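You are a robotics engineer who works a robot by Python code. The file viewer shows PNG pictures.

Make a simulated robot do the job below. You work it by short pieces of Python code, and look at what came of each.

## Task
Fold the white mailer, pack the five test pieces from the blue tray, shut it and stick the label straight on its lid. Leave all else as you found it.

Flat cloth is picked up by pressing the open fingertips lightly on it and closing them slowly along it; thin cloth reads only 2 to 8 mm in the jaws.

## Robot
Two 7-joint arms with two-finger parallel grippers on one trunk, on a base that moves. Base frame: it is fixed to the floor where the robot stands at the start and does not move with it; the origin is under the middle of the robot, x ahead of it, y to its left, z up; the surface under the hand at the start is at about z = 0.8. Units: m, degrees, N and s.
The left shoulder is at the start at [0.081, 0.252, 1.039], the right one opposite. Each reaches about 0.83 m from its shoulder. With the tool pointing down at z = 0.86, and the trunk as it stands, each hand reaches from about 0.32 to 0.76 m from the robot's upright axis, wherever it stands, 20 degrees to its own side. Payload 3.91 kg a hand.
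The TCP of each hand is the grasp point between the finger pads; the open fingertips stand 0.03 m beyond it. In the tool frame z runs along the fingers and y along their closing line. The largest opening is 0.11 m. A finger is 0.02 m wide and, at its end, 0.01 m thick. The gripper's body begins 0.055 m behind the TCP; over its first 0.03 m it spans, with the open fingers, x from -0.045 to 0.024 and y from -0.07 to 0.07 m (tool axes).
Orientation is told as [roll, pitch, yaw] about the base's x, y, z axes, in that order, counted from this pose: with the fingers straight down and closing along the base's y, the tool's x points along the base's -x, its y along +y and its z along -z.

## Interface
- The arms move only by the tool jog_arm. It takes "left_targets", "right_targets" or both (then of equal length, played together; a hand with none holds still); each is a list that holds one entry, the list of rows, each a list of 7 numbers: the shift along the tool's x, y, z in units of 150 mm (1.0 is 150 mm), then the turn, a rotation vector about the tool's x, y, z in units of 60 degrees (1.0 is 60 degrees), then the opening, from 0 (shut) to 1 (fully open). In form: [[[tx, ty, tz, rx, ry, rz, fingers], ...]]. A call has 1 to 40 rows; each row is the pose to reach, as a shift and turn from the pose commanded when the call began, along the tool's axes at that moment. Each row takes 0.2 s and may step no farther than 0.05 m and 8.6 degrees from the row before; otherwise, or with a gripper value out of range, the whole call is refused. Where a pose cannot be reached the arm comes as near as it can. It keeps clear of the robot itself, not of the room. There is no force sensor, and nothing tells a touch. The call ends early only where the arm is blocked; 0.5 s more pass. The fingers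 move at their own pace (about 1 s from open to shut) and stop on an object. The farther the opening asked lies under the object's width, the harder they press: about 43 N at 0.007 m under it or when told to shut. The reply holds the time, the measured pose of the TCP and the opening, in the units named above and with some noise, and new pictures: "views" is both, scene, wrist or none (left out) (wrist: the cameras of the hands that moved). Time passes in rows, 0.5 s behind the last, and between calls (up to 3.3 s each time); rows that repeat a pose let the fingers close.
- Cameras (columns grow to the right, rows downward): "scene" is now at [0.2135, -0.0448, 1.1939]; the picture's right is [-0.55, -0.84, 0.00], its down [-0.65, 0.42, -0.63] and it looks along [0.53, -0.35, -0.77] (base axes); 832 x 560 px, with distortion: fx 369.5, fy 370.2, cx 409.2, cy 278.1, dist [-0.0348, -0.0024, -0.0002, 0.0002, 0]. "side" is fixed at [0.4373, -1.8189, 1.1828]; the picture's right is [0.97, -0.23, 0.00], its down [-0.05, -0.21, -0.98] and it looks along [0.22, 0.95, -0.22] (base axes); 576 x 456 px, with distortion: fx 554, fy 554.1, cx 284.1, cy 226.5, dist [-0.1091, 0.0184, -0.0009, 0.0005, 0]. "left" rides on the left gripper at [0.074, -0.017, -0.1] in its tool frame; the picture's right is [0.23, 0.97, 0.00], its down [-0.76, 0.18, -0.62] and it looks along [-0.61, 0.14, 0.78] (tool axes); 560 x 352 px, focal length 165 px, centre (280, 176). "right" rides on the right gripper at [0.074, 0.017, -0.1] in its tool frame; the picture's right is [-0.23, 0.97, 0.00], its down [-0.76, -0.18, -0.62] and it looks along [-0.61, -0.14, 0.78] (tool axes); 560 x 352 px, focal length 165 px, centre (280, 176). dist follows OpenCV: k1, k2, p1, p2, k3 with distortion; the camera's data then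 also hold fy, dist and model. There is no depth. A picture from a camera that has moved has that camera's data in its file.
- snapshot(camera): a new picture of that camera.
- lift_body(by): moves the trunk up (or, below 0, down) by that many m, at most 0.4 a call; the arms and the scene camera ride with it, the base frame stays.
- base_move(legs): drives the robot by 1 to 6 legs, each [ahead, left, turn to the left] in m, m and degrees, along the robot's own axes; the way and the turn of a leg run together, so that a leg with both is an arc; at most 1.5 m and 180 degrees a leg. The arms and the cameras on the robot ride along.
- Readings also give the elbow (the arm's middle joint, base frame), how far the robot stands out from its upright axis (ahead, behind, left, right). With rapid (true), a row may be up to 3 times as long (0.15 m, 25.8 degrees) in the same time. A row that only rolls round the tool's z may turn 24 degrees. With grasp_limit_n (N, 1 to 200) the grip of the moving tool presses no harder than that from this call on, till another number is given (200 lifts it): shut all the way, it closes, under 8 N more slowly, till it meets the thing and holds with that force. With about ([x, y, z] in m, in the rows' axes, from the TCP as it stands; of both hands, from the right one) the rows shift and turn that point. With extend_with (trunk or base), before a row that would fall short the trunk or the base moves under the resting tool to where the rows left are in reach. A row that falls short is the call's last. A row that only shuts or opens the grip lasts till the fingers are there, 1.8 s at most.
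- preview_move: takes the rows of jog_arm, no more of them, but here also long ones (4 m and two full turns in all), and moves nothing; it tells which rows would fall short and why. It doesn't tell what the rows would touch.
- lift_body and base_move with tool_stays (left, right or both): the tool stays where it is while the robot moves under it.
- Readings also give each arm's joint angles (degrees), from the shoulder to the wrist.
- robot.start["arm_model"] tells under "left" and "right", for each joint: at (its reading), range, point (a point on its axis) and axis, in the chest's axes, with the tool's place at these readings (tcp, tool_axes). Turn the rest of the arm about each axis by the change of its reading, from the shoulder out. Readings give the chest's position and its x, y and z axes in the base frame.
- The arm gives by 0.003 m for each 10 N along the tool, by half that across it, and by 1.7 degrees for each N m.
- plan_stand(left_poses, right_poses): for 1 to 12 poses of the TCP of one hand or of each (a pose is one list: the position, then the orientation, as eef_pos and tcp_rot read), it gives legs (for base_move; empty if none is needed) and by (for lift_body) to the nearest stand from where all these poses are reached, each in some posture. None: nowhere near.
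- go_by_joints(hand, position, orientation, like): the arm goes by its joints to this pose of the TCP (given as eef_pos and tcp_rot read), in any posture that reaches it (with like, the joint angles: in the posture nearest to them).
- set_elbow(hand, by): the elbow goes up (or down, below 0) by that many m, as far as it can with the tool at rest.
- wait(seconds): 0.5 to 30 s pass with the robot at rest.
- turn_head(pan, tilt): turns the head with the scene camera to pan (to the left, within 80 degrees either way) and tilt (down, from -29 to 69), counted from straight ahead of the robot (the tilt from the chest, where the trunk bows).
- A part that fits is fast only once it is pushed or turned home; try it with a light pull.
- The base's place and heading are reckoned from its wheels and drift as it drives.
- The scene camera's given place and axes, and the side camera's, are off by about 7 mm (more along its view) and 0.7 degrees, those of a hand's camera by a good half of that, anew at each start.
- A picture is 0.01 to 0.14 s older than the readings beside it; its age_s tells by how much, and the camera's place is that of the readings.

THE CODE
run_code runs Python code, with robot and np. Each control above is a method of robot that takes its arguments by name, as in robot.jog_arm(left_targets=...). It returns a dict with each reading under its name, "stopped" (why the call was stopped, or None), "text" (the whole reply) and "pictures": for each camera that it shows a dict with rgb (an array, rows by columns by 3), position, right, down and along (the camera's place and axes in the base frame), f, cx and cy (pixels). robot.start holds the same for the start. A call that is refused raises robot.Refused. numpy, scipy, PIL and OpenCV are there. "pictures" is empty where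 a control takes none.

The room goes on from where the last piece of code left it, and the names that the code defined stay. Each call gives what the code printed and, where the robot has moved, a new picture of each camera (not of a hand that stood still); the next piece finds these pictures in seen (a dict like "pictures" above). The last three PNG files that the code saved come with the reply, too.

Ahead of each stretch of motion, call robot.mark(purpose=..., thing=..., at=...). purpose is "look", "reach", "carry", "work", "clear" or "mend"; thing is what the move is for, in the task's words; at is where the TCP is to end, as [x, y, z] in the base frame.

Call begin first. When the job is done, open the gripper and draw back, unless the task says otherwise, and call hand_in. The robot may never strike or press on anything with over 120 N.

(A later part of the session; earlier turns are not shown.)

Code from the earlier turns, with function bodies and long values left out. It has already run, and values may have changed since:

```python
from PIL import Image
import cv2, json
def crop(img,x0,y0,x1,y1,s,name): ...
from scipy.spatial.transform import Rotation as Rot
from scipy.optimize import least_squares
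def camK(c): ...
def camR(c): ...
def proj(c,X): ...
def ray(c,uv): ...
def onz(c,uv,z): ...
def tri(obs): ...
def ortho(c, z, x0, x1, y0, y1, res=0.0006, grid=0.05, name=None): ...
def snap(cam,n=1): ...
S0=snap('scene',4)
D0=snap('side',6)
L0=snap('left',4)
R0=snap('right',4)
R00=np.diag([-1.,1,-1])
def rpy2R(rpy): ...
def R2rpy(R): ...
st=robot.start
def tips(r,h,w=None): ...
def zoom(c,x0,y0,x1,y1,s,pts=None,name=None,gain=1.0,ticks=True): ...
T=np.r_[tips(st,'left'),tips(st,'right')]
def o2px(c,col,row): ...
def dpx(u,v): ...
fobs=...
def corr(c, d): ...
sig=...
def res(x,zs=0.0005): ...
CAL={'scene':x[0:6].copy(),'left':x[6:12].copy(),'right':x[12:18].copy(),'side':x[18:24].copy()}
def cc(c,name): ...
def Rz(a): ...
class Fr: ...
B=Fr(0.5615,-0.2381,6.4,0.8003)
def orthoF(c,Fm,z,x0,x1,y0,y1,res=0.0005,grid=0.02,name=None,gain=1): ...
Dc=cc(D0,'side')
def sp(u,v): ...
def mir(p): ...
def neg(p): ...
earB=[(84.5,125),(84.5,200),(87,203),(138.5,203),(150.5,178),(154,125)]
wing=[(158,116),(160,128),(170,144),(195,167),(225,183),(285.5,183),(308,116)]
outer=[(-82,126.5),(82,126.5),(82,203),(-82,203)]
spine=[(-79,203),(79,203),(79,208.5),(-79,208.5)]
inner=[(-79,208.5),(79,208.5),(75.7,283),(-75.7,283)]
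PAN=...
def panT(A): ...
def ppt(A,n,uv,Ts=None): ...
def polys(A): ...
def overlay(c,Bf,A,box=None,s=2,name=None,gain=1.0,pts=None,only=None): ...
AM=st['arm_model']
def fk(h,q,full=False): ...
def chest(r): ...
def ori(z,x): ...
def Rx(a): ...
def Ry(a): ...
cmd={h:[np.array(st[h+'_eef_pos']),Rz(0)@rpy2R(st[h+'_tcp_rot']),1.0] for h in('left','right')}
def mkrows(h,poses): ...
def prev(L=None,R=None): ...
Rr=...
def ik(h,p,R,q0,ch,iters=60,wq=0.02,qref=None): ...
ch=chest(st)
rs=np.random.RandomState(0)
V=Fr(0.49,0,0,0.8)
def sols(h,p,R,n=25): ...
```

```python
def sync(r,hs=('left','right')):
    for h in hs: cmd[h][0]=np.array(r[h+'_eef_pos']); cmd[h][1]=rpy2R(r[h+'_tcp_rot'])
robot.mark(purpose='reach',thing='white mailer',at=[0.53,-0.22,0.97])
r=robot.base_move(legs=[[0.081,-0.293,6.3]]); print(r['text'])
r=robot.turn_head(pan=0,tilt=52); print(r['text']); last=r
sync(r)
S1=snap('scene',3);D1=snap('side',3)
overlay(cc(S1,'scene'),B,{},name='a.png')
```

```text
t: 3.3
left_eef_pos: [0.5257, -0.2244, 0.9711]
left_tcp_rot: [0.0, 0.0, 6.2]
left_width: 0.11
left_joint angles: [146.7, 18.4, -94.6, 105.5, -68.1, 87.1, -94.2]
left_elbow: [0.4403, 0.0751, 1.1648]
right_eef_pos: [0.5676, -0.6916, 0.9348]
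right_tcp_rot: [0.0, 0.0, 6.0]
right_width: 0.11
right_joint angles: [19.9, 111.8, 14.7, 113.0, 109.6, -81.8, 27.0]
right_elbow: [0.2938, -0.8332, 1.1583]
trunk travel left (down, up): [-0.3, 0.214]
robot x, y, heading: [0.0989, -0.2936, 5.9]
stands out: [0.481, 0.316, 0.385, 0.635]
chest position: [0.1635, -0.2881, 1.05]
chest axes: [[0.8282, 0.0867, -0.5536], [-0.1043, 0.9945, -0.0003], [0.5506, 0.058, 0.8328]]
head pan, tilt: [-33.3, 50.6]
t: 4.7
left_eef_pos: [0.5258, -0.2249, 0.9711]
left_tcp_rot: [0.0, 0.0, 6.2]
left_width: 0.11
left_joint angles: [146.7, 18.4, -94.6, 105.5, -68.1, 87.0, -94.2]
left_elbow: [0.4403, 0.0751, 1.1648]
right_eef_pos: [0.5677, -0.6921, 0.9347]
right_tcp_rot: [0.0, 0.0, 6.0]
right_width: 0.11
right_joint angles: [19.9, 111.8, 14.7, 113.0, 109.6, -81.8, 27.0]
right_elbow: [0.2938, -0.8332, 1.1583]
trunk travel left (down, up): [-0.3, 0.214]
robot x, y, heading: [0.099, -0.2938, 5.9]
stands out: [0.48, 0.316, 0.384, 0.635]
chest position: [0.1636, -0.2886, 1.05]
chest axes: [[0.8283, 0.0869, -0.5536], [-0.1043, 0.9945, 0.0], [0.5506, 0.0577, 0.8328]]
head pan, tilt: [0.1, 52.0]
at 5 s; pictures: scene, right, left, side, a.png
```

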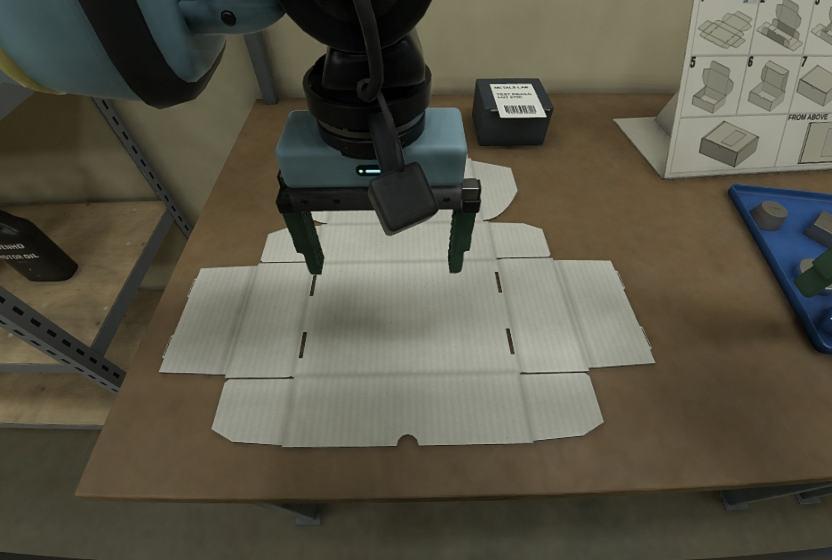

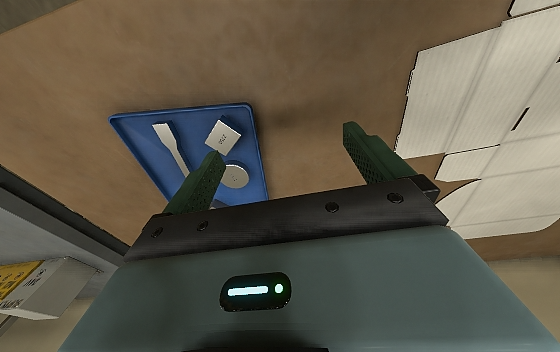

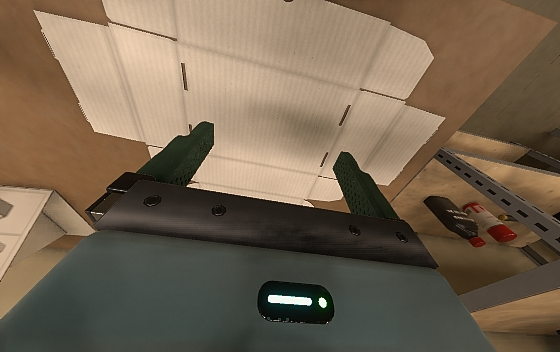

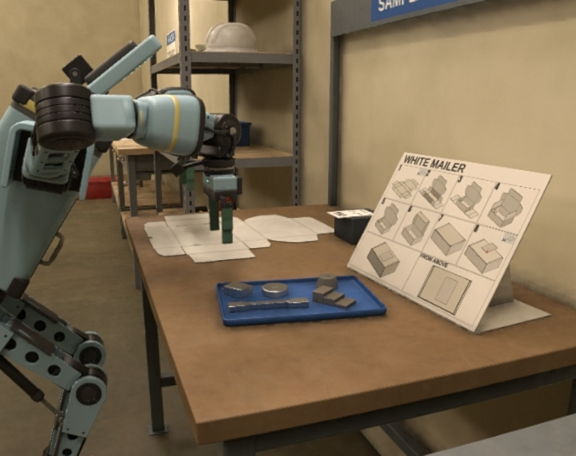

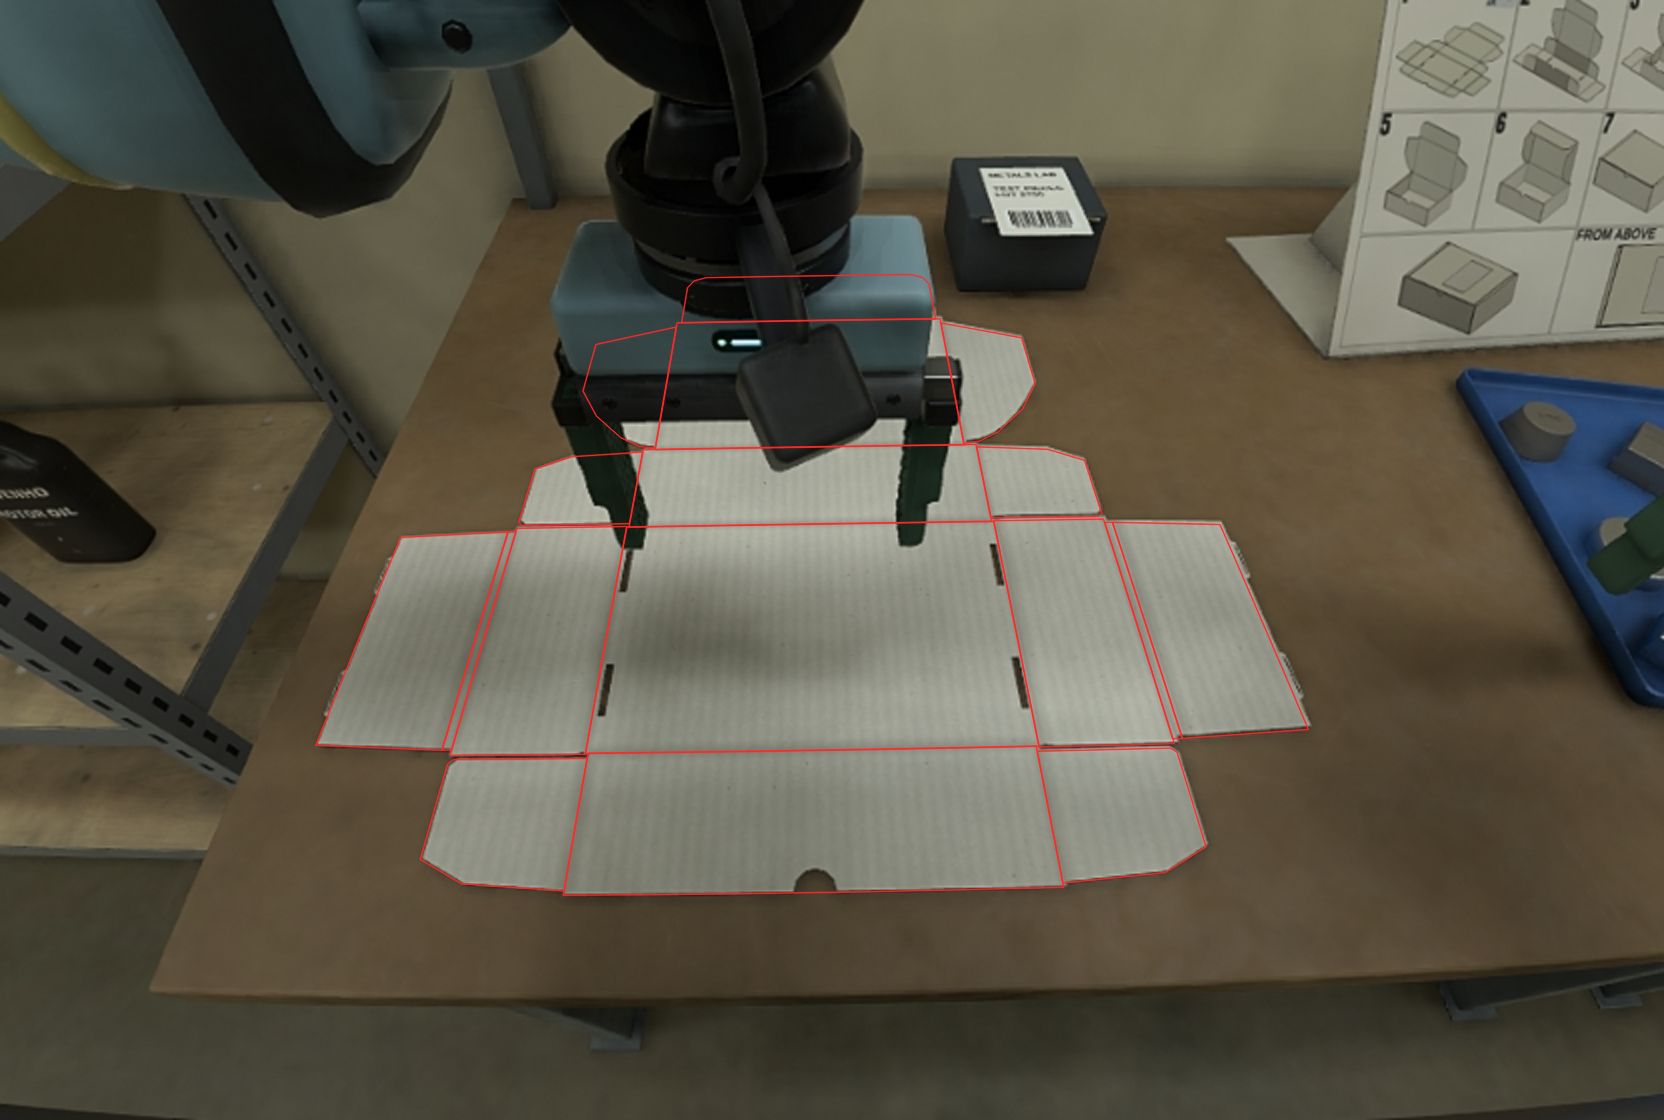

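```python
L1=snap('left',3);R1=snap('right',3)
overlay(cc(L1,'left'),B,{},box=(20,0,470,220),s=3,name='a.png')
# finger profile: rectify scene picture on the plane tool x=+0.0133 (front face of fingers)
p,Rt,_=cmd['left']
def plane_view(c,o,e1,e2,r1,r2,res=0.0002,gain=1.5,grid=0.01):
    a=np.arange(r1[0],r1[1],res); b=np.arange(r2[0],r2[1],res); Aa,Bb=np.meshgrid(a,b)
    uv=proj(c,o+Aa.reshape(-1,1)*e1+Bb.reshape(-1,1)*e2).astype(np.float32)
    im=cv2.remap(c['rgb'],uv[:,0].reshape(Aa.shape),uv[:,1].reshape(Aa.shape),cv2.INTER_CUBIC)
    im=np.ascontiguousarray((255*(im/255.)**(1/gain)).astype(np.uint8))
    for i in np.arange(np.ceil(r1[0]/grid)*grid,r1[1],grid):
        k=int(round((i-r1[0])/res)); cv2.putText(im,'%d'%round(i*1000),(k-10,12),0,0.35,(255,255,0),1)
        for j in np.arange(np.ceil(r2[0]/grid)*grid,r2[1],grid):
            m=int(round((j-r2[0])/res)); cv2.drawMarker(im,(k,m),(255,0,0),cv2.MARKER_CROSS,3,1); cv2.putText(im,'%d'%round(j*1000),(2,m+3),0,0.35,(255,255,0),1)
    return im
Image.fromarray(plane_view(cc(S1,'scene'),p+Rt[:,0]*0.0133,-Rt[:,1],Rt[:,2],(-0.1,0.1),(-0.16,0.05))).save('b.png')
p,Rt,_=cmd['right']
Image.fromarray(plane_view(cc(D1,'side'),p-Rt[:,1]*0.06,-Rt[:,0],Rt[:,2],(-0.13,0.1),(-0.26,0.05),res=0.0003)).save('c.png')
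```

```text
at 5 s; pictures: a.png, b.png, c.png
```

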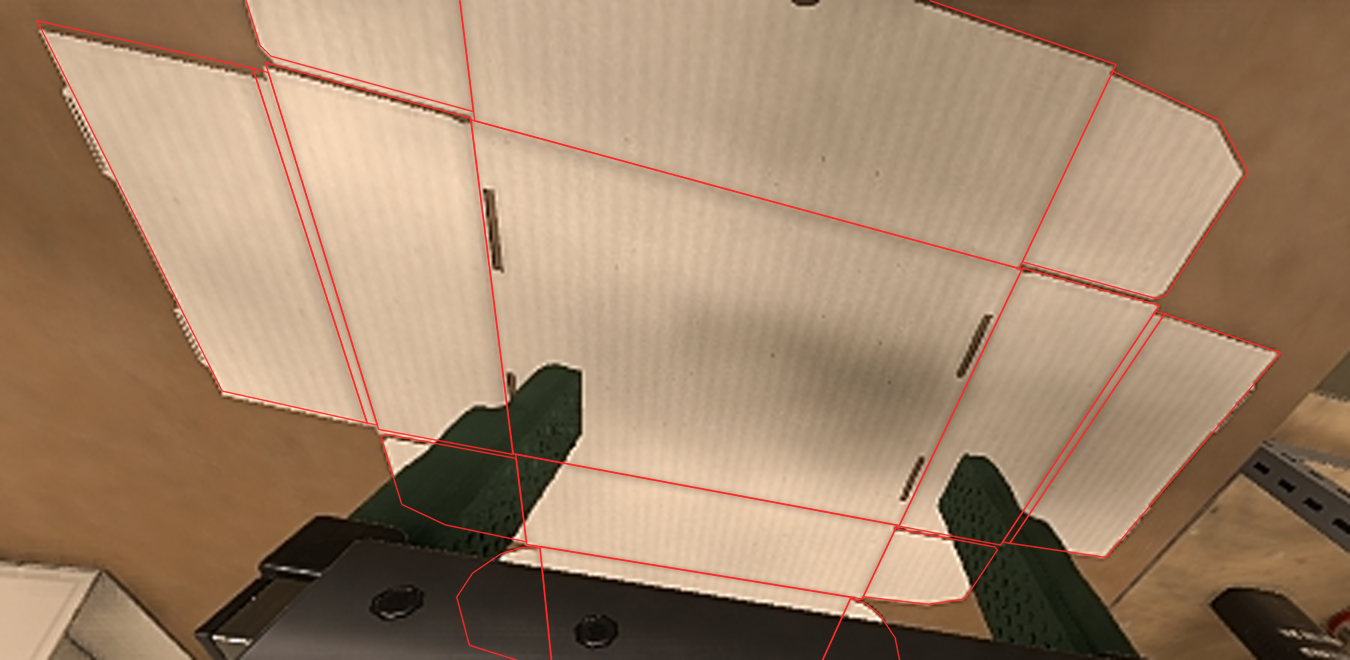

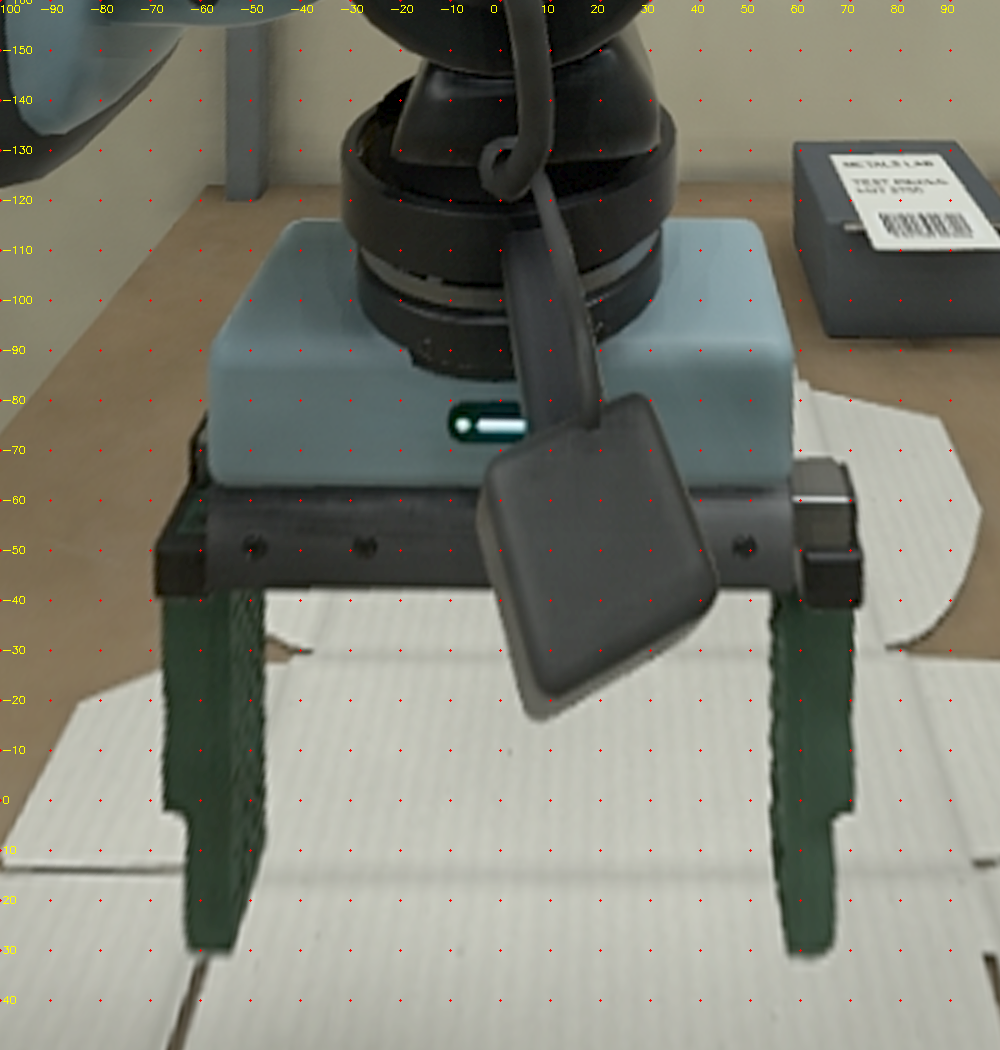

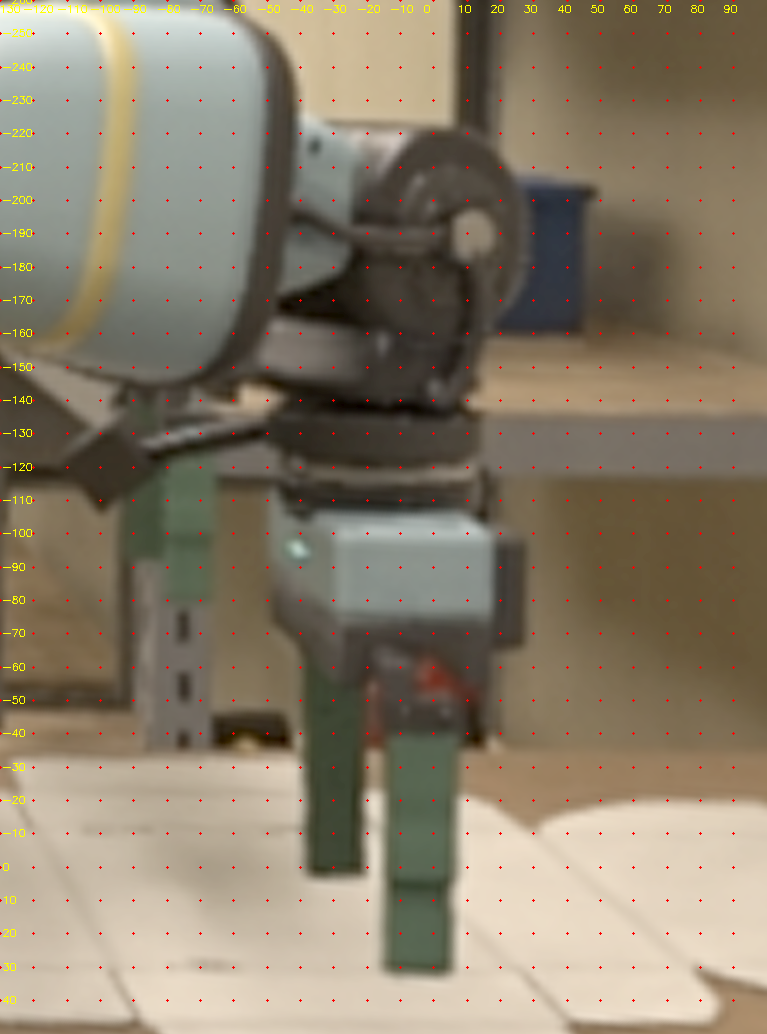

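```python
from scipy.ndimage import map_coordinates
OUT=[] # outline segments (panel,a,b) ; outward normal found from the centroid
def addseg(n,a,b): OUT.append((n,np.array(a,float),np.array(b,float)))
for s_ in(1,-1):
    S_='L' if s_>0 else 'R'
    addseg('front',(-156,15*s_),(-156,120*s_))
    for n,t in(('eF'+S_,-1),('eB'+S_,1)):
        addseg(n,(90*t,203*s_),(135*t,203*s_)); addseg(n,(150.7*t,175*s_),(153.5*t,135*s_))
    for t in(1,-1): addseg('i'+S_,(78.8*t,213*s_),(75.9*t,279*s_))
    addseg('i'+S_,(-22,283*s_),(22,283*s_))
    addseg('w'+S_,(230,183*s_),(280,183*s_)); addseg('tuck',(320,112*s_),(365,112*s_))
addseg('tuck',(384,-90),(384,90))
def edgeobs(c,Bf,A,segs=OUT,w=4.0,step=6):
    g=c['rgb'].astype(np.float32); Y=g[...,2]*0.6+g[...,1]*0.4; Ts=panT(A); o=[]
    for n,a,b in segs:
        cen=np.mean(PAN[n][3],0); t=(b-a)/np.linalg.norm(b-a); nr=np.array([t[1],-t[0]]); nr*=np.sign(nr@(a-cen))
        for q in np.linspace(a,b,max(2,int(np.linalg.norm(b-a)/step))):
            uv=proj(c,Bf.w(ppt(A,n,[q,q+t,q+nr],Ts)))
            if (uv<6).any() or uv[0,0]>Y.shape[1]-7 or uv[0,1]>Y.shape[0]-7: continue
            d=uv[1]-uv[0]; d/=np.linalg.norm(d); m=np.array([d[1],-d[0]]); m*=np.sign(m@(uv[2]-uv[0]))
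            ss=np.arange(-w-1,w+1.01,0.25); pr=np.mean([map_coordinates(Y,[uv[0,1]+ss*m[1]+k*d[1],uv[0,0]+ss*m[0]+k*d[0]],order=1) for k in(-1,0,1)],0)
            gr=pr[:-4]-pr[4:]; i=np.argmax(gr)
            if gr[i]<25 or pr[0]<110 or i in(0,len(gr)-1) or pr[-1]<35: continue
            j=slice(max(0,i-3),i+4); s0=(ss[2:-2][j]*gr[j]).sum()/gr[j].sum()
            o.append((n,q,uv[0]+s0*m,m))
    return o
views=[('scene',S0,0),('left',L0,0),('right',R0,0),('side',D0,0),('scene',S1,1),('left',L1,1),('right',R1,1)]
T1=np.r_[tips(last,'left'),tips(last,'right')]
def pv(col,row): return proj(cc(S1,'scene'),cmd['left'][0]+cmd['left'][1]@np.array([0.0133,-(col*0.0002-0.1),row*0.0002-0.16]))[0]
fobs2=[(4,T1[0],pv(233,952)),(4,T1[4],pv(785,955))]
fall=[({'S':0,'L':1,'R':2,'D':3}[k],T[i],np.array(uv),R00) for k,i,uv in fobs]+[(i,p,uv,cmd['left'][1]) for i,p,uv in fobs2]
CN=['scene','left','right','side']
y=np.r_[np.concatenate([CAL[k] for k in CN]),B.o[:2],B.a,B.o[:2],B.a,0.8003,0.0033,0.0005]
for it in range(2):
    Fs=[Fr(*y[24:27],y[30]),Fr(*y[27:30],y[30])]
    EO=[edgeobs(corr(c,y[6*CN.index(k):][:6]),Fs[f],{}) for k,c,f in views]
    EP=[(np.array([[*o[1]/1000,0] for o in eo]),np.array([o[2] for o in eo]),np.array([o[3] for o in eo])) for eo in EO]
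    def res2(y):
        Fs=[Fr(*y[24:27],y[30]),Fr(*y[27:30],y[30])]; r=[]; cs=[corr(c,y[6*CN.index(k):][:6]) for k,c,f in views]
        for c,(k,_,f),(X,U,M) in zip(cs,views,EP): r.append(((proj(c,Fs[f].w(X))-U)*M).sum(1)/1.0)
        for i,p,uv,Rt in fall: r.append((proj(cs[i],p+Rt@np.array([y[31],0,y[32]]))[0]-uv)/0.8)
        for i,k in enumerate('SLRD'): r.append(y[6*i:6*i+6]/sig[k])
        r.append(y[31:33]/[0.004,0.001]); return np.concatenate(r)
    s=least_squares(res2,y,loss='soft_l1'); y=s.x
    print([len(e) for e in EO],s.cost); print(y[:24].reshape(4,6),y[24:])
print(np.sqrt(np.diag(np.linalg.inv(s.jac.T@s.jac)))[24:])
for i,k in enumerate(CN): CAL[k]=y[6*i:6*i+6].copy()
B0=Fr(*y[24:27],y[30]); B=Fr(*y[27:30],y[30])
overlay(cc(L1,'left'),B,{},box=(20,0,470,220),s=3,name='a.png')
```

```text
[195, 88, 82, 192, 150, 81, 71] 55.844392127594034
[[-0.0013  0.0009 -0.0008 -0.0138 -0.0037  0.0096]
 [ 0.0024  0.0023  0.0026 -0.0037  0.     -0.0017]
 [ 0.0005  0.0046  0.0015 -0.0035  0.0025 -0.003 ]
 [ 0.0015 -0.0049  0.0052 -0.0086 -0.0004 -0.0021]] [ 0.5634 -0.2375  6.5502  0.5643 -0.2379  6.7054  0.8016  0.0015  0.0002]
[195, 88, 81, 189, 149, 82, 70] 56.0331072518165
[[-0.0012  0.0009 -0.0008 -0.0137 -0.0037  0.0097]
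 [ 0.0024  0.0023  0.0025 -0.0037 -0.     -0.0017]
 [ 0.0004  0.0046  0.0014 -0.0035  0.0025 -0.0031]
 [ 0.0015 -0.0045  0.0052 -0.0084 -0.0004 -0.0017]] [ 0.5634 -0.2375  6.5484  0.5643 -0.238   6.7037  0.8016  0.0015  0.0002]
[0.0008 0.0004 0.065  0.0007 0.0005 0.0621 0.0011 0.0009 0.001 ]
at 5 s; pictures: a.png
```

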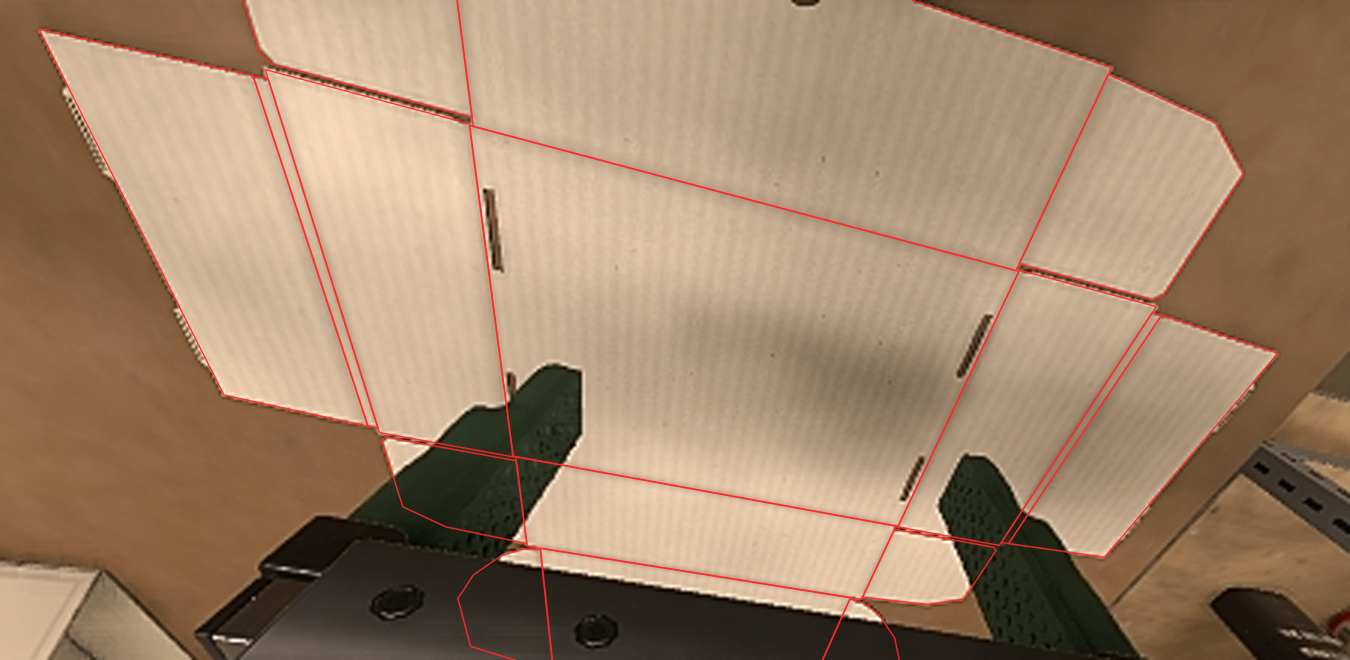

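```python
from scipy.spatial.transform import Slerp
def PS(tip,Rb,w,off=(0,0,30),F=None):
    """pose from a tool point (mm, tool frame) placed at tip (mm, box frame); w opening in mm"""
    F=F or B; R=F.R@Rb
    return (F.w(np.array(tip,float)/1000)-R@np.array(off,float)/1000,R,w/110.)
def seg(a,b,v=0.035,n=None,av=8.0):
    ang=np.degrees(Rot.from_matrix(a[1].T@b[1]).magnitude()); d=np.linalg.norm(b[0]-a[0])
    n=max(n or 1,int(np.ceil(max(d/v if n is None else d/0.048,ang/av)-1e-6)),1)
    sl=Slerp([0,1],Rot.from_matrix([a[1],b[1]]))
    return [(a[0]+(b[0]-a[0])*t,sl(t).as_matrix(),a[2]+(b[2]-a[2])*t) for t in np.arange(1,n+1)/n]
def path(h,*wps,start=None):
    cur=start or tuple(cmd[h]); out=[]
    for w in wps:
        if isinstance(w,list): out+=w; cur=w[-1]; continue
        if len(w)==2: s_=seg(cur,w[0],**w[1]); w=w[0]
        else: s_=seg(cur,w)
        out+=s_; cur=w
    return out
def smooth(ps,start,k=2):
    """round the corners of a free-air path, ends kept"""
    ps=[start]+list(ps)
    for _ in range(k):
        q=[ps[0]]
        for a,b,c in zip(ps,ps[1:],ps[2:]):
            q.append(((a[0]+2*b[0]+c[0])/4,Rot.from_matrix([a[1],b[1],c[1]]).mean([1,2,1]).as_matrix(),b[2]))
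        ps=q+[ps[-1]]
    return ps[1:]
def tipB(r,h,off=(0,0,30)):
    return B.l(np.array(r[h+'_eef_pos'])+rpy2R(r[h+'_tcp_rot'])@np.array(off)/1000)*1000
def run(L=None,R=None,views='none',**kw):
    global last
    L=list(L or []);R=list(R or []); n=max(len(L),len(R))
    if L: L+=[L[-1]]*(n-len(L))
    if R: R+=[R[-1]]*(n-len(R))
    nch=int(np.ceil(n/40)); sz=int(np.ceil(n/nch))
    for i in range(0,n,sz):
        a={}
        if L: a['left_targets']=[mkrows('left',L[i:i+sz])]
        if R: a['right_targets']=[mkrows('right',R[i:i+sz])]
        if views!='none': a['views']=views
        last=r=robot.jog_arm(**a,**kw)
        for h,Q in(('left',L),('right',R)):
            if Q: cmd[h]=list(Q[i:i+sz][-1])
        if r['stopped']:
            print('STOPPED',r['stopped']); print(r['text']); sync(r,[h for h,Q in(('left',L),('right',R)) if Q]); return r
    extra=[l for l in r['text'].split('\n') if l.split(':')[0] not in st]
    if extra: print(extra)
    for h,Q in(('left',L),('right',R)):
        if Q:
            e=B.R.T@(np.array(r[h+'_eef_pos'])-cmd[h][0])*1000; ea=Rot.from_matrix(B.R.T@rpy2R(r[h+'_tcp_rot'])@cmd[h][1].T@B.R).as_rotvec(degrees=True)
            print('t',r['t'],h,'tip',tipB(r,h).round(1),'err',e.round(1),ea.round(1),'w',r[h+'_width'],'q',np.round(r[h+'_joint angles']))
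    return r
def mark(purpose,thing,pose): robot.mark(purpose=purpose,thing=thing,at=[round(float(a),4) for a in pose[0]])
hold=PS((20,70,-4),R00,75)
pl=smooth(path('left',PS((15,65,45),R00,80),(PS((20,70,12),R00,75),dict(v=0.02))),tuple(cmd['left']),1)+path('left',(hold,dict(n=3)),start=PS((20,70,12),R00,75))
print(prev(L=pl))
mark('reach','white mailer',hold); run(L=pl)
RrT=Ry(-2)@Rr
pre=PS((-168,-85,85),RrT,110,off=(1.5,55,30))
print(pre[1],B.l(pre[0]))
q,e,pts=ik('right',pre[0],pre[1],[121,30,-91,126,87,-89,6],chest(last)); print(q,e)
q0=np.array(last['right_joint angles']); cp,cR=chest(last)
for t in np.linspace(0,1,9):
    p,R,pts,_=fk('right',q0+(q-q0)*t,True); print((B.l(cp+cR@p)*1000).round(),(B.R.T@cR@R[:,2]).round(2),(B.l(cp+cR@pts[3])*1000).round())
```

```text
every row is in reach
["left joints allow a turn about the tool's z of: [70.0, -290.0]"]
t 6.8 left tip [20.9 70.5  2.3] err [0.8 0.5 6.3] [-0.  -0.3 -0.3] w 0.0754 q [ 133.   25. -104.  104.  -84.   78. -102.]
[[ 0.1167 -0.9926  0.0347]
 [-0.9932 -0.1167  0.0041]
 [ 0.     -0.0349 -0.9994]] [-0.1141 -0.0835  0.1169]
[134.8282  28.3543 -87.0117 129.2856 101.0322 -90.4955  10.485 ] 4.393480707575269e-16
[ -51. -452.  133.] [ 0. -0. -1.] [-337. -562.  357.]
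[ -71. -455.  109.] [ 0.02  0.14 -0.99] [-367. -582.  304.]
[ -74. -423.   83.] [ 0.03  0.3  -0.95] [-368. -589.  245.]
[ -65. -365.   69.] [ 0.01  0.42 -0.91] [-340. -582.  193.]
[ -56. -291.   72.] [-0.04  0.49 -0.87] [-289. -564.  160.]
[ -57. -215.   88.] [-0.1   0.49 -0.87] [-226. -533.  155.]
[ -72. -149.  105.] [-0.13  0.4  -0.91] [-165. -493.  180.]
[ -95. -104.  116.] [-0.09  0.23 -0.97] [-117. -445.  231.]
[-114.  -84.  117.] [ 0.03 -0.   -1.  ] [ -93. -391.  299.]
at 7 s; pictures: scene, left, side
```

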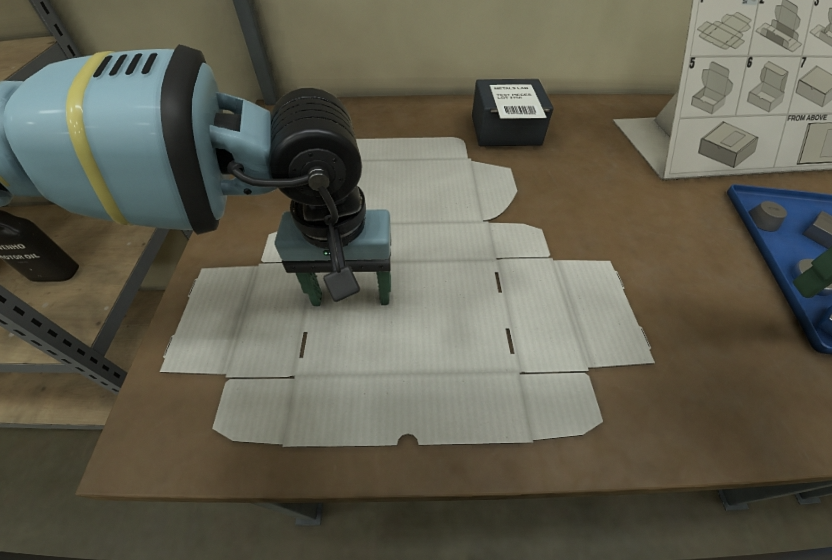

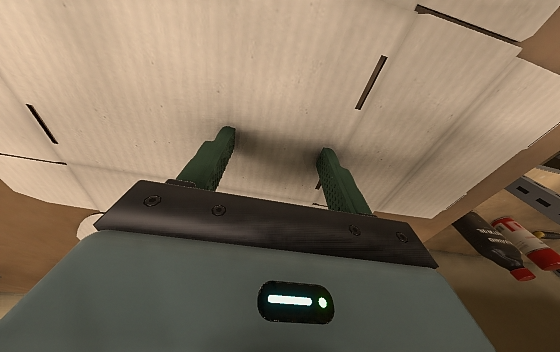

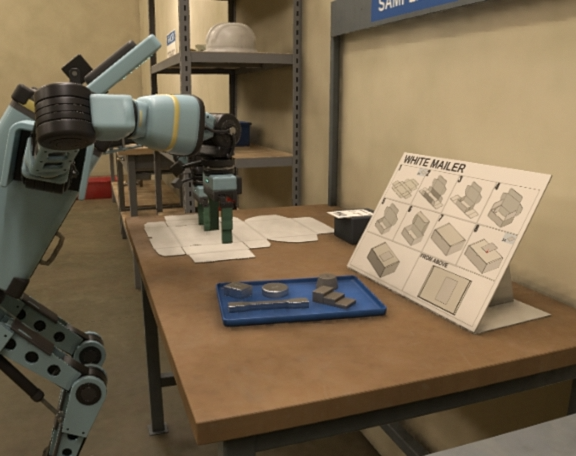

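```python
pre=PS((-168,-85,105),RrT,110,off=(1.5,55,30))
q,e,pts=ik('right',pre[0],pre[1],[121,30,-91,126,87,-89,6],chest(last),qref=np.array([128,30,-88,129,95,-90,8])); print(q,e)
mark('reach','white mailer front wall',PS((-162,-85,0),RrT,110,off=(1.5,55,30)))
r=robot.go_by_joints(hand='right',position=pre[0].tolist(),orientation=R2rpy(pre[1]).tolist(),like=q.tolist()); last=r
print(r['text'])
cmd['right']=list(pre)
print(tipB(r,'right',(1.5,55,30)),tipB(r,'left'))
```

```text
[134.4642  28.1067 -82.7915 128.2876 103.3008 -93.953   10.4334] 3.093587554571346e-16
Traceback (most recent call last):
  File "code14", line 5, in <module>
    r=robot.go_by_joints(hand='right',position=pre[0].tolist(),orientation=R2rpy(pre[1]).tolist(),like=q.tolist()); last=r
Refused: it found no way there; nothing moved
at 7 s; pictures: scene, side
```

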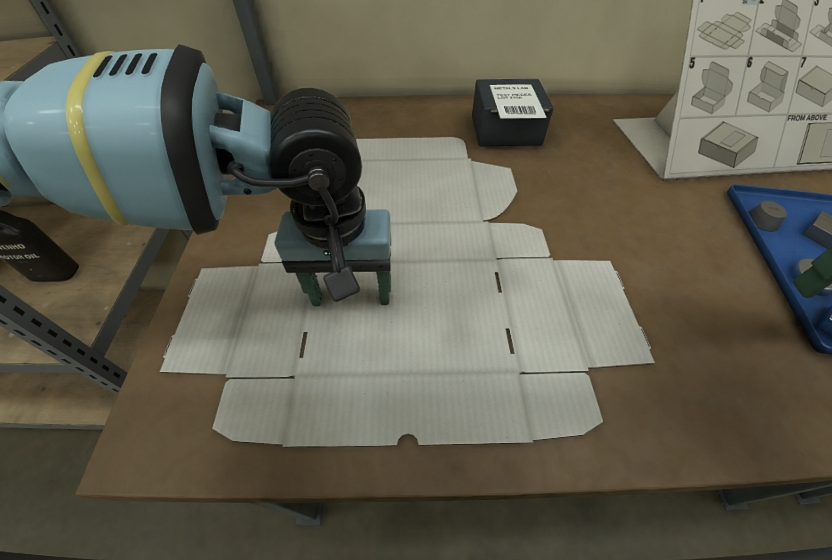

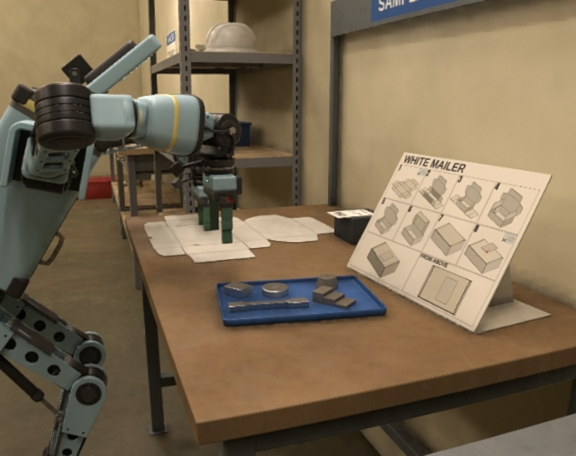

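```python
def jpath(h,q,n=17):
    q0=np.array(last[h+'_joint angles']); cp,cR=chest(last); o=[]
    for t in np.linspace(0,1,n):
        p,R,pts,_=fk(h,q0+(q-q0)*t,True); f=[B.l(cp+cR@(p+R@np.array([0,s_*.065,.03])))[2] for s_ in(1,-1)]
        o.append([*B.l(cp+cR@p),min(f)])
    return np.array(o)*1000
for tip in[(-168,-85,105),(-168,-85,70),(-168,-130,90),(-168,-200,100),(-168,-280,100),(-168,-130,130)]:
  for qr in([128,30,-88,129,95,-90,8],[110,35,-90,129,80,-90,8]):
    ps=PS(tip,RrT,110,off=(1.5,55,30)); q=np.array(qr,float)
    q,e,pts=ik('right',ps[0],ps[1],q,chest(last),qref=np.array(qr,float)); j=jpath('right',q)
    print(tip,q.round(),round(e,4),'end z',j[-1,2].round(),'min z',j[:,2].min().round(),'min finger',j[:,3].min().round())
```

```text
(-168, -85, 105) [134.  28. -83. 128. 103. -94.  10.] 0.0 end z 137.0 min z 77.0 min finger 22.0
(-168, -85, 105) [ 128.   27.  -76.  128.  101. -100.   12.] 0.0 end z 137.0 min z 72.0 min finger 17.0
(-168, -85, 70) [131.  28. -86. 130.  98. -92.  11.] 0.0 end z 102.0 min z 58.0 min finger 4.0
(-168, -85, 70) [124.  27. -80. 130.  95. -98.  12.] 0.0 end z 102.0 min z 53.0 min finger -1.0
(-168, -130, 90) [133.  37. -84. 133. 102. -94.   6.] 0.0 end z 122.0 min z 75.0 min finger 23.0
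(-168, -130, 90) [126.  36. -77. 133. 100. -99.   7.] 0.0 end z 122.0 min z 71.0 min finger 19.0
(-168, -200, 100) [133.  52. -82. 137. 104. -96.  -4.] 0.0 end z 132.0 min z 90.0 min finger 42.0
(-168, -200, 100) [ 126.   51.  -74.  137.  103. -101.   -3.] 0.0 end z 132.0 min z 89.0 min finger 41.0
(-168, -280, 100) [133.  68. -81. 138. 104. -98. -19.] 0.0 end z 132.0 min z 101.0 min finger 59.0
(-168, -280, 100) [ 125.   67.  -73.  138.  103. -101.  -19.] 0.0 end z 132.0 min z 102.0 min finger 60.0
(-168, -130, 130) [137.  37. -80. 131. 108. -97.   5.] 0.0 end z 162.0 min z 94.0 min finger 42.0
(-168, -130, 130) [ 130.   35.  -73.  131.  106. -102.    7.] 0.0 end z 162.0 min z 91.0 min finger 39.0
at 7 s; pictures: none, as the robot has not moved
```

```python
pre=PS((-168,-190,92),RrT,110,off=(1.5,55,30))
q,e,pts=ik('right',pre[0],pre[1],[133,52,-82,137,104,-96,-4],chest(last),qref=np.array([133,52,-82,137,104,-96,-4.])); print(q,e,jpath('right',q).min(0))
r=robot.go_by_joints(hand='right',position=pre[0].tolist(),orientation=R2rpy(pre[1]).tolist(),like=q.tolist()); last=r
print(r['text'])
cmd['right']=list(pre)
print(tipB(r,'right',(1.5,55,30)),tipB(r,'left'))
```

```text
[132.4585  49.5984 -82.6959 137.2195 102.3452 -95.1553  -2.2405] 1.627828859773897e-16 [-114.0664 -456.8751   84.4404   35.76  ]
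t: 11.6
left_eef_pos: [0.5768, -0.1658, 0.8339]
left_tcp_rot: [0.0, -0.3, 6.4]
left_width: 0.0754
left_joint angles: [133.8, 24.6, -105.6, 103.6, -83.6, 76.9, -102.6]
left_elbow: [0.4505, 0.1078, 1.0879]
right_eef_pos: [0.4719, -0.439, 0.9255]
right_tcp_rot: [-2.1, 0.0, 96.4]
right_width: 0.11
right_joint angles: [129.2, 49.5, -79.3, 137.5, 101.5, -97.3, -1.4]
right_elbow: [0.4641, -0.7461, 1.0707]
trunk travel left (down, up): [-0.3, 0.214]
robot x, y, heading: [0.099, -0.2938, 5.9]
stands out: [0.533, 0.316, 0.43, 0.554]
chest position: [0.1618, -0.2876, 1.0507]
chest axes: [[0.8295, 0.087, -0.5517], [-0.1044, 0.9945, 0.0], [0.5487, 0.0576, 0.834]]
head pan, tilt: [0.1, 51.9]
[-169.0995 -190.1045   91.8741] [21.0034 70.1957  2.2698]
at 12 s; pictures: scene, right, side
```

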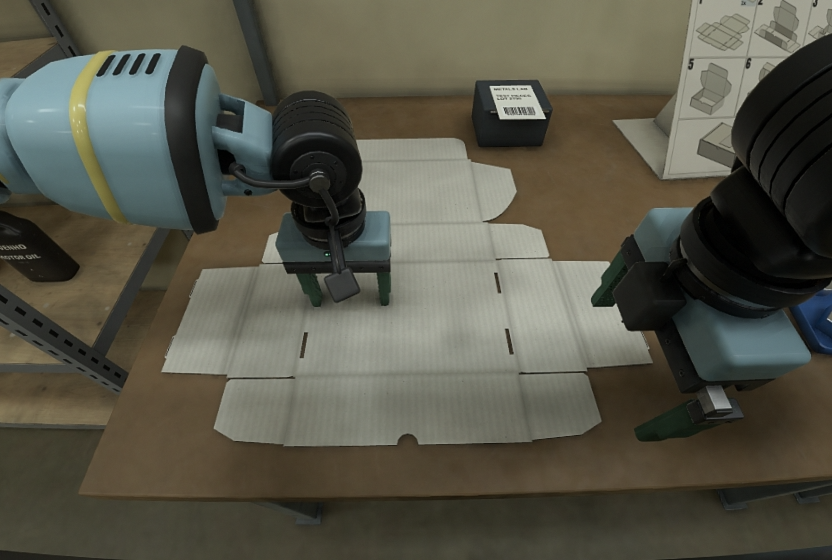

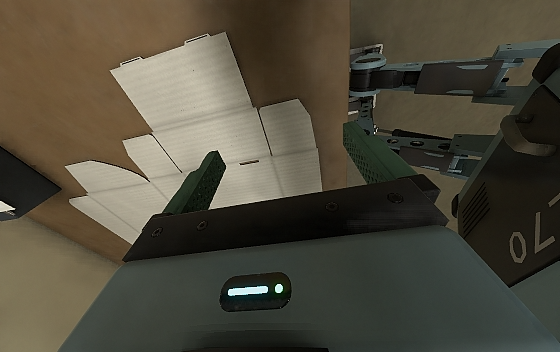

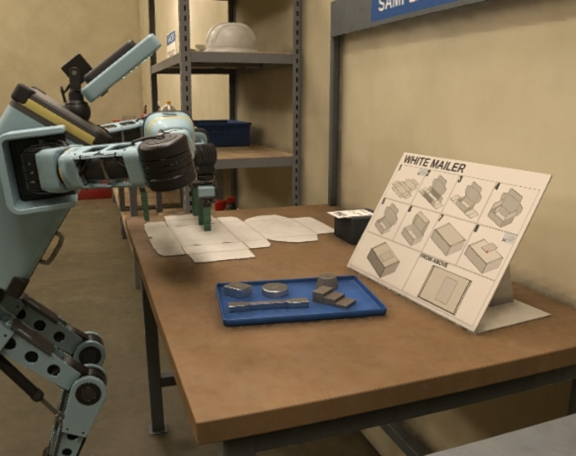

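```python
PADP=(1.5,55,30)
a=PS((-162,-85,14),RrT,110,off=PADP); b=PS((-160,-85,-1),RrT,110,off=PADP)
pr=smooth(path('right',PS((-164,-100,35),RrT,110,off=PADP),(a,dict(v=0.02))),tuple(cmd['right']),1)+path('right',(b,dict(n=3)),start=a)
print(prev(R=pr))
r=run(R=pr); print(tipB(r,'right',PADP))
c=cc(snap('right',2),'right'); overlay(c,B,{},box=(200,40,460,220),s=5,name='a.png',gain=1.3)
c=cc(snap('scene',2),'scene'); overlay(c,B,{},box=(400,340,640,520),s=5,name='b.png',gain=1.3)
```

```text
every row is in reach
["right joints allow a turn about the tool's z of: [160.0, -180.0]"]
t 13.8 right tip [-106.2  -83.5    0.5] err [-1.2  0.  -0.4] [-0.1 -0.1  0.2] w 0.11 q [121.  29. -91. 130.  85. -90.  10.]
[-161.1293  -85.2387   -1.5232]
at 14 s; pictures: scene, right, side, a.png, b.png
```

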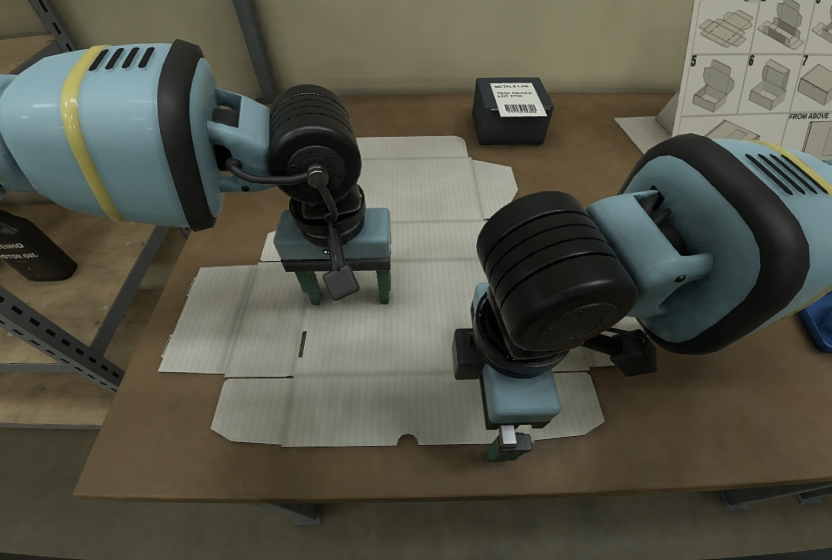

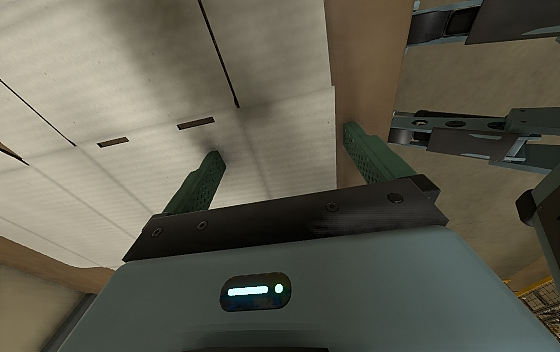

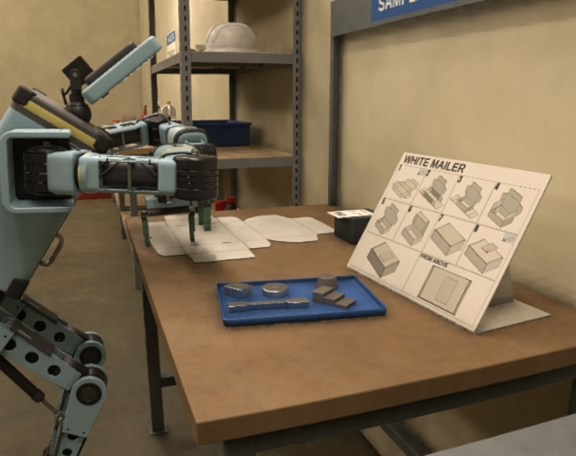

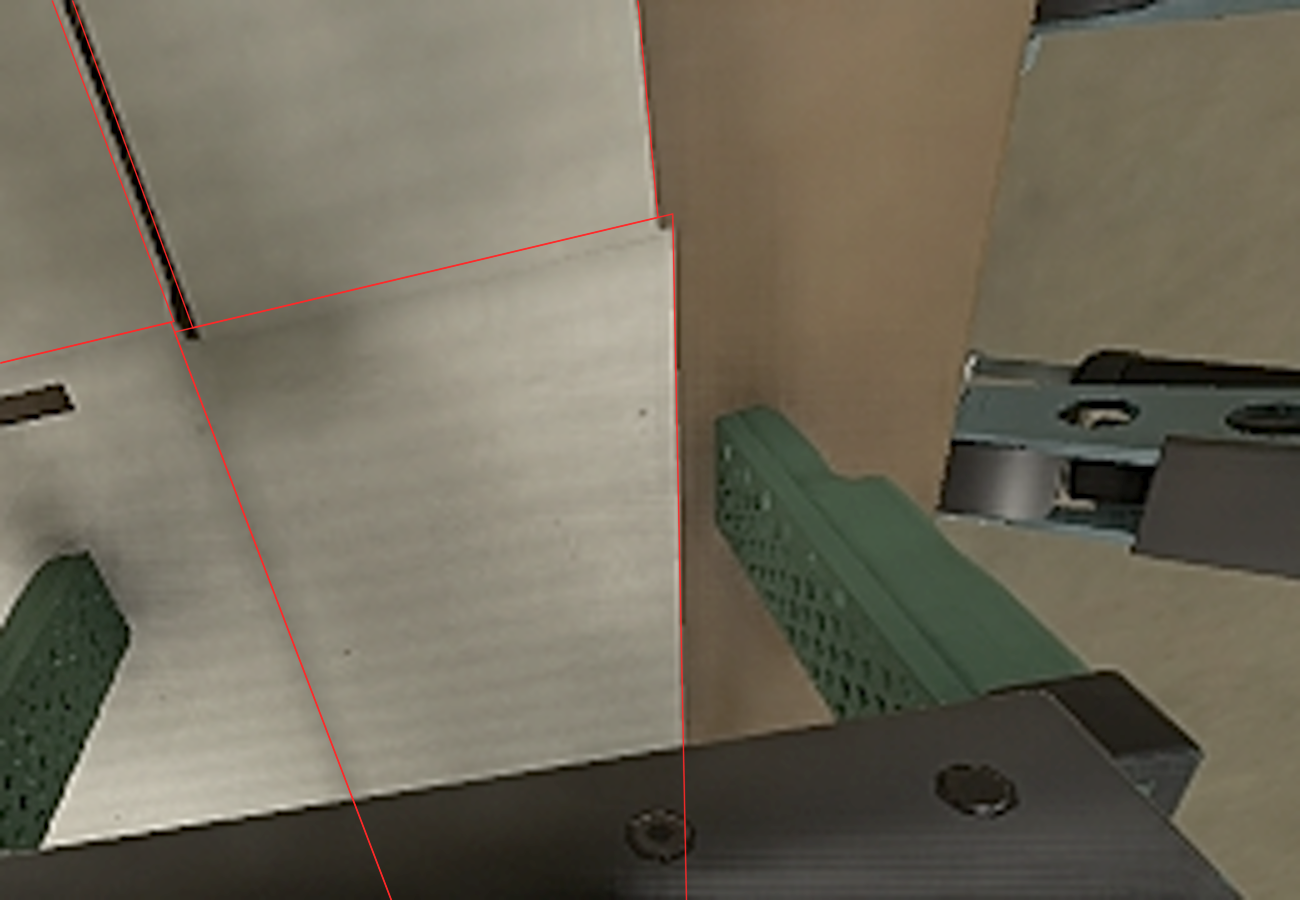

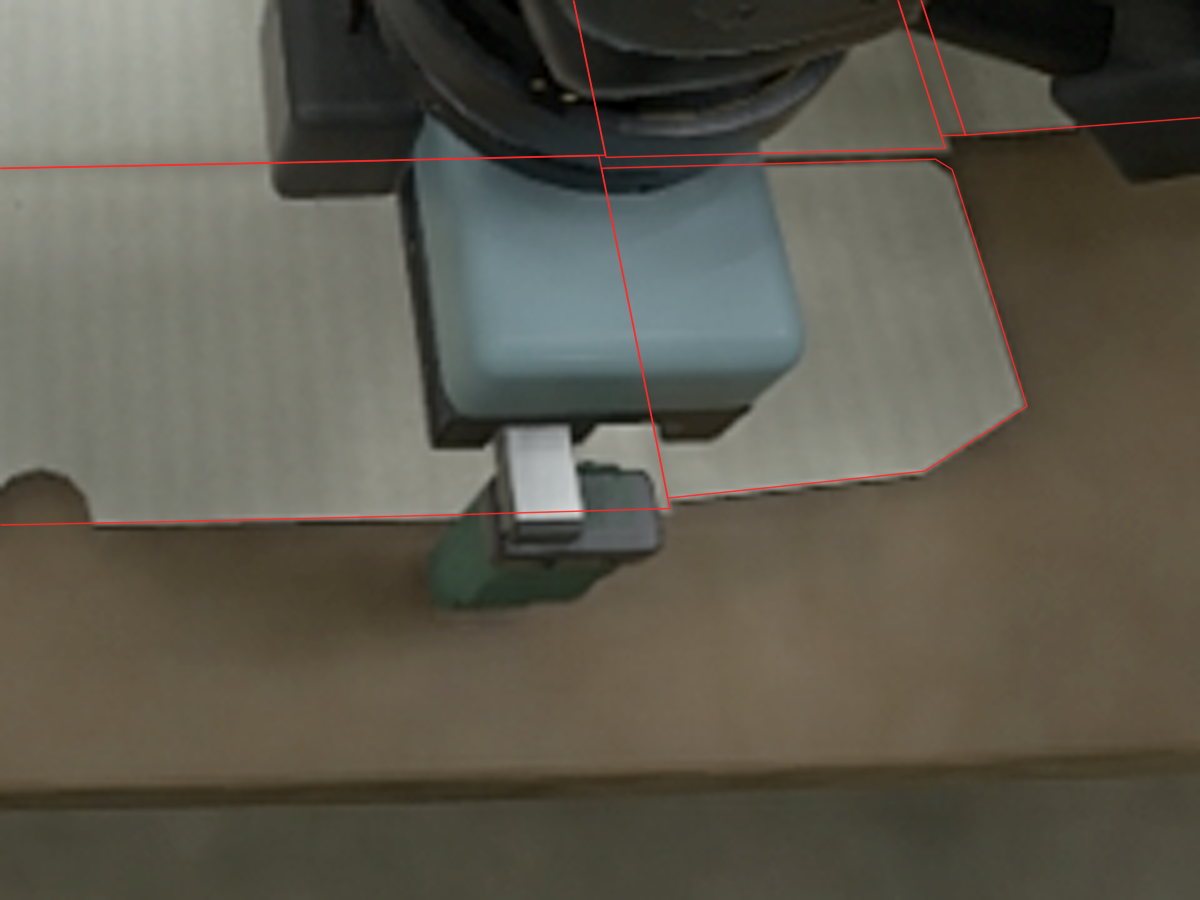

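```python
for h in('left','right'):
    cp,cR=chest(last); p,R=fk(h,last[h+'_joint angles']); print(h,B.l(cp+cR@p)*1000,B.l(last[h+'_eef_pos'])*1000)
b=PS((-157.5,-85,-4),RrT,110,off=PADP)
r=run(R=path('right',(b,dict(n=2)))); print(tipB(r,'right',PADP),tipB(r,'left'))
for h in('left','right'):
    cp,cR=chest(last); p,R=fk(h,last[h+'_joint angles']); print(h,B.l(cp+cR@p)*1000,B.l(last[h+'_eef_pos'])*1000)
c=cc(snap('right',2),'right'); overlay(c,B,{},box=(200,40,460,220),s=5,name='a.png',gain=1.3)
c=cc(snap('left',2),'left'); overlay(c,B,{},box=(150,30,450,220),s=5,name='b.png',gain=1.3)
```

```text
left [20.0264 69.1608 31.6913] [20.8463 70.1966 32.2694]
right [-108.5154  -86.474    30.4651] [-107.2712  -83.4984   30.4694]
["right joints allow a turn about the tool's z of: [160.0, -180.0]"]
t 14.3 right tip [-105.6  -85.1   -0.6] err [-2.8 -1.5  1.5] [-0.2  0.6  0.5] w 0.11 q [121.  29. -91. 129.  86. -90.  10.]
[-160.5768  -87.0964   -1.96  ] [20.9039 70.1553  2.2698]
left [19.9496 69.4497 31.426 ] [20.747  70.2083 32.2694]
right [-107.2184  -85.7132   30.503 ] [-106.3422  -85.0172   29.3694]
at 14 s; pictures: scene, side, a.png, b.png
```

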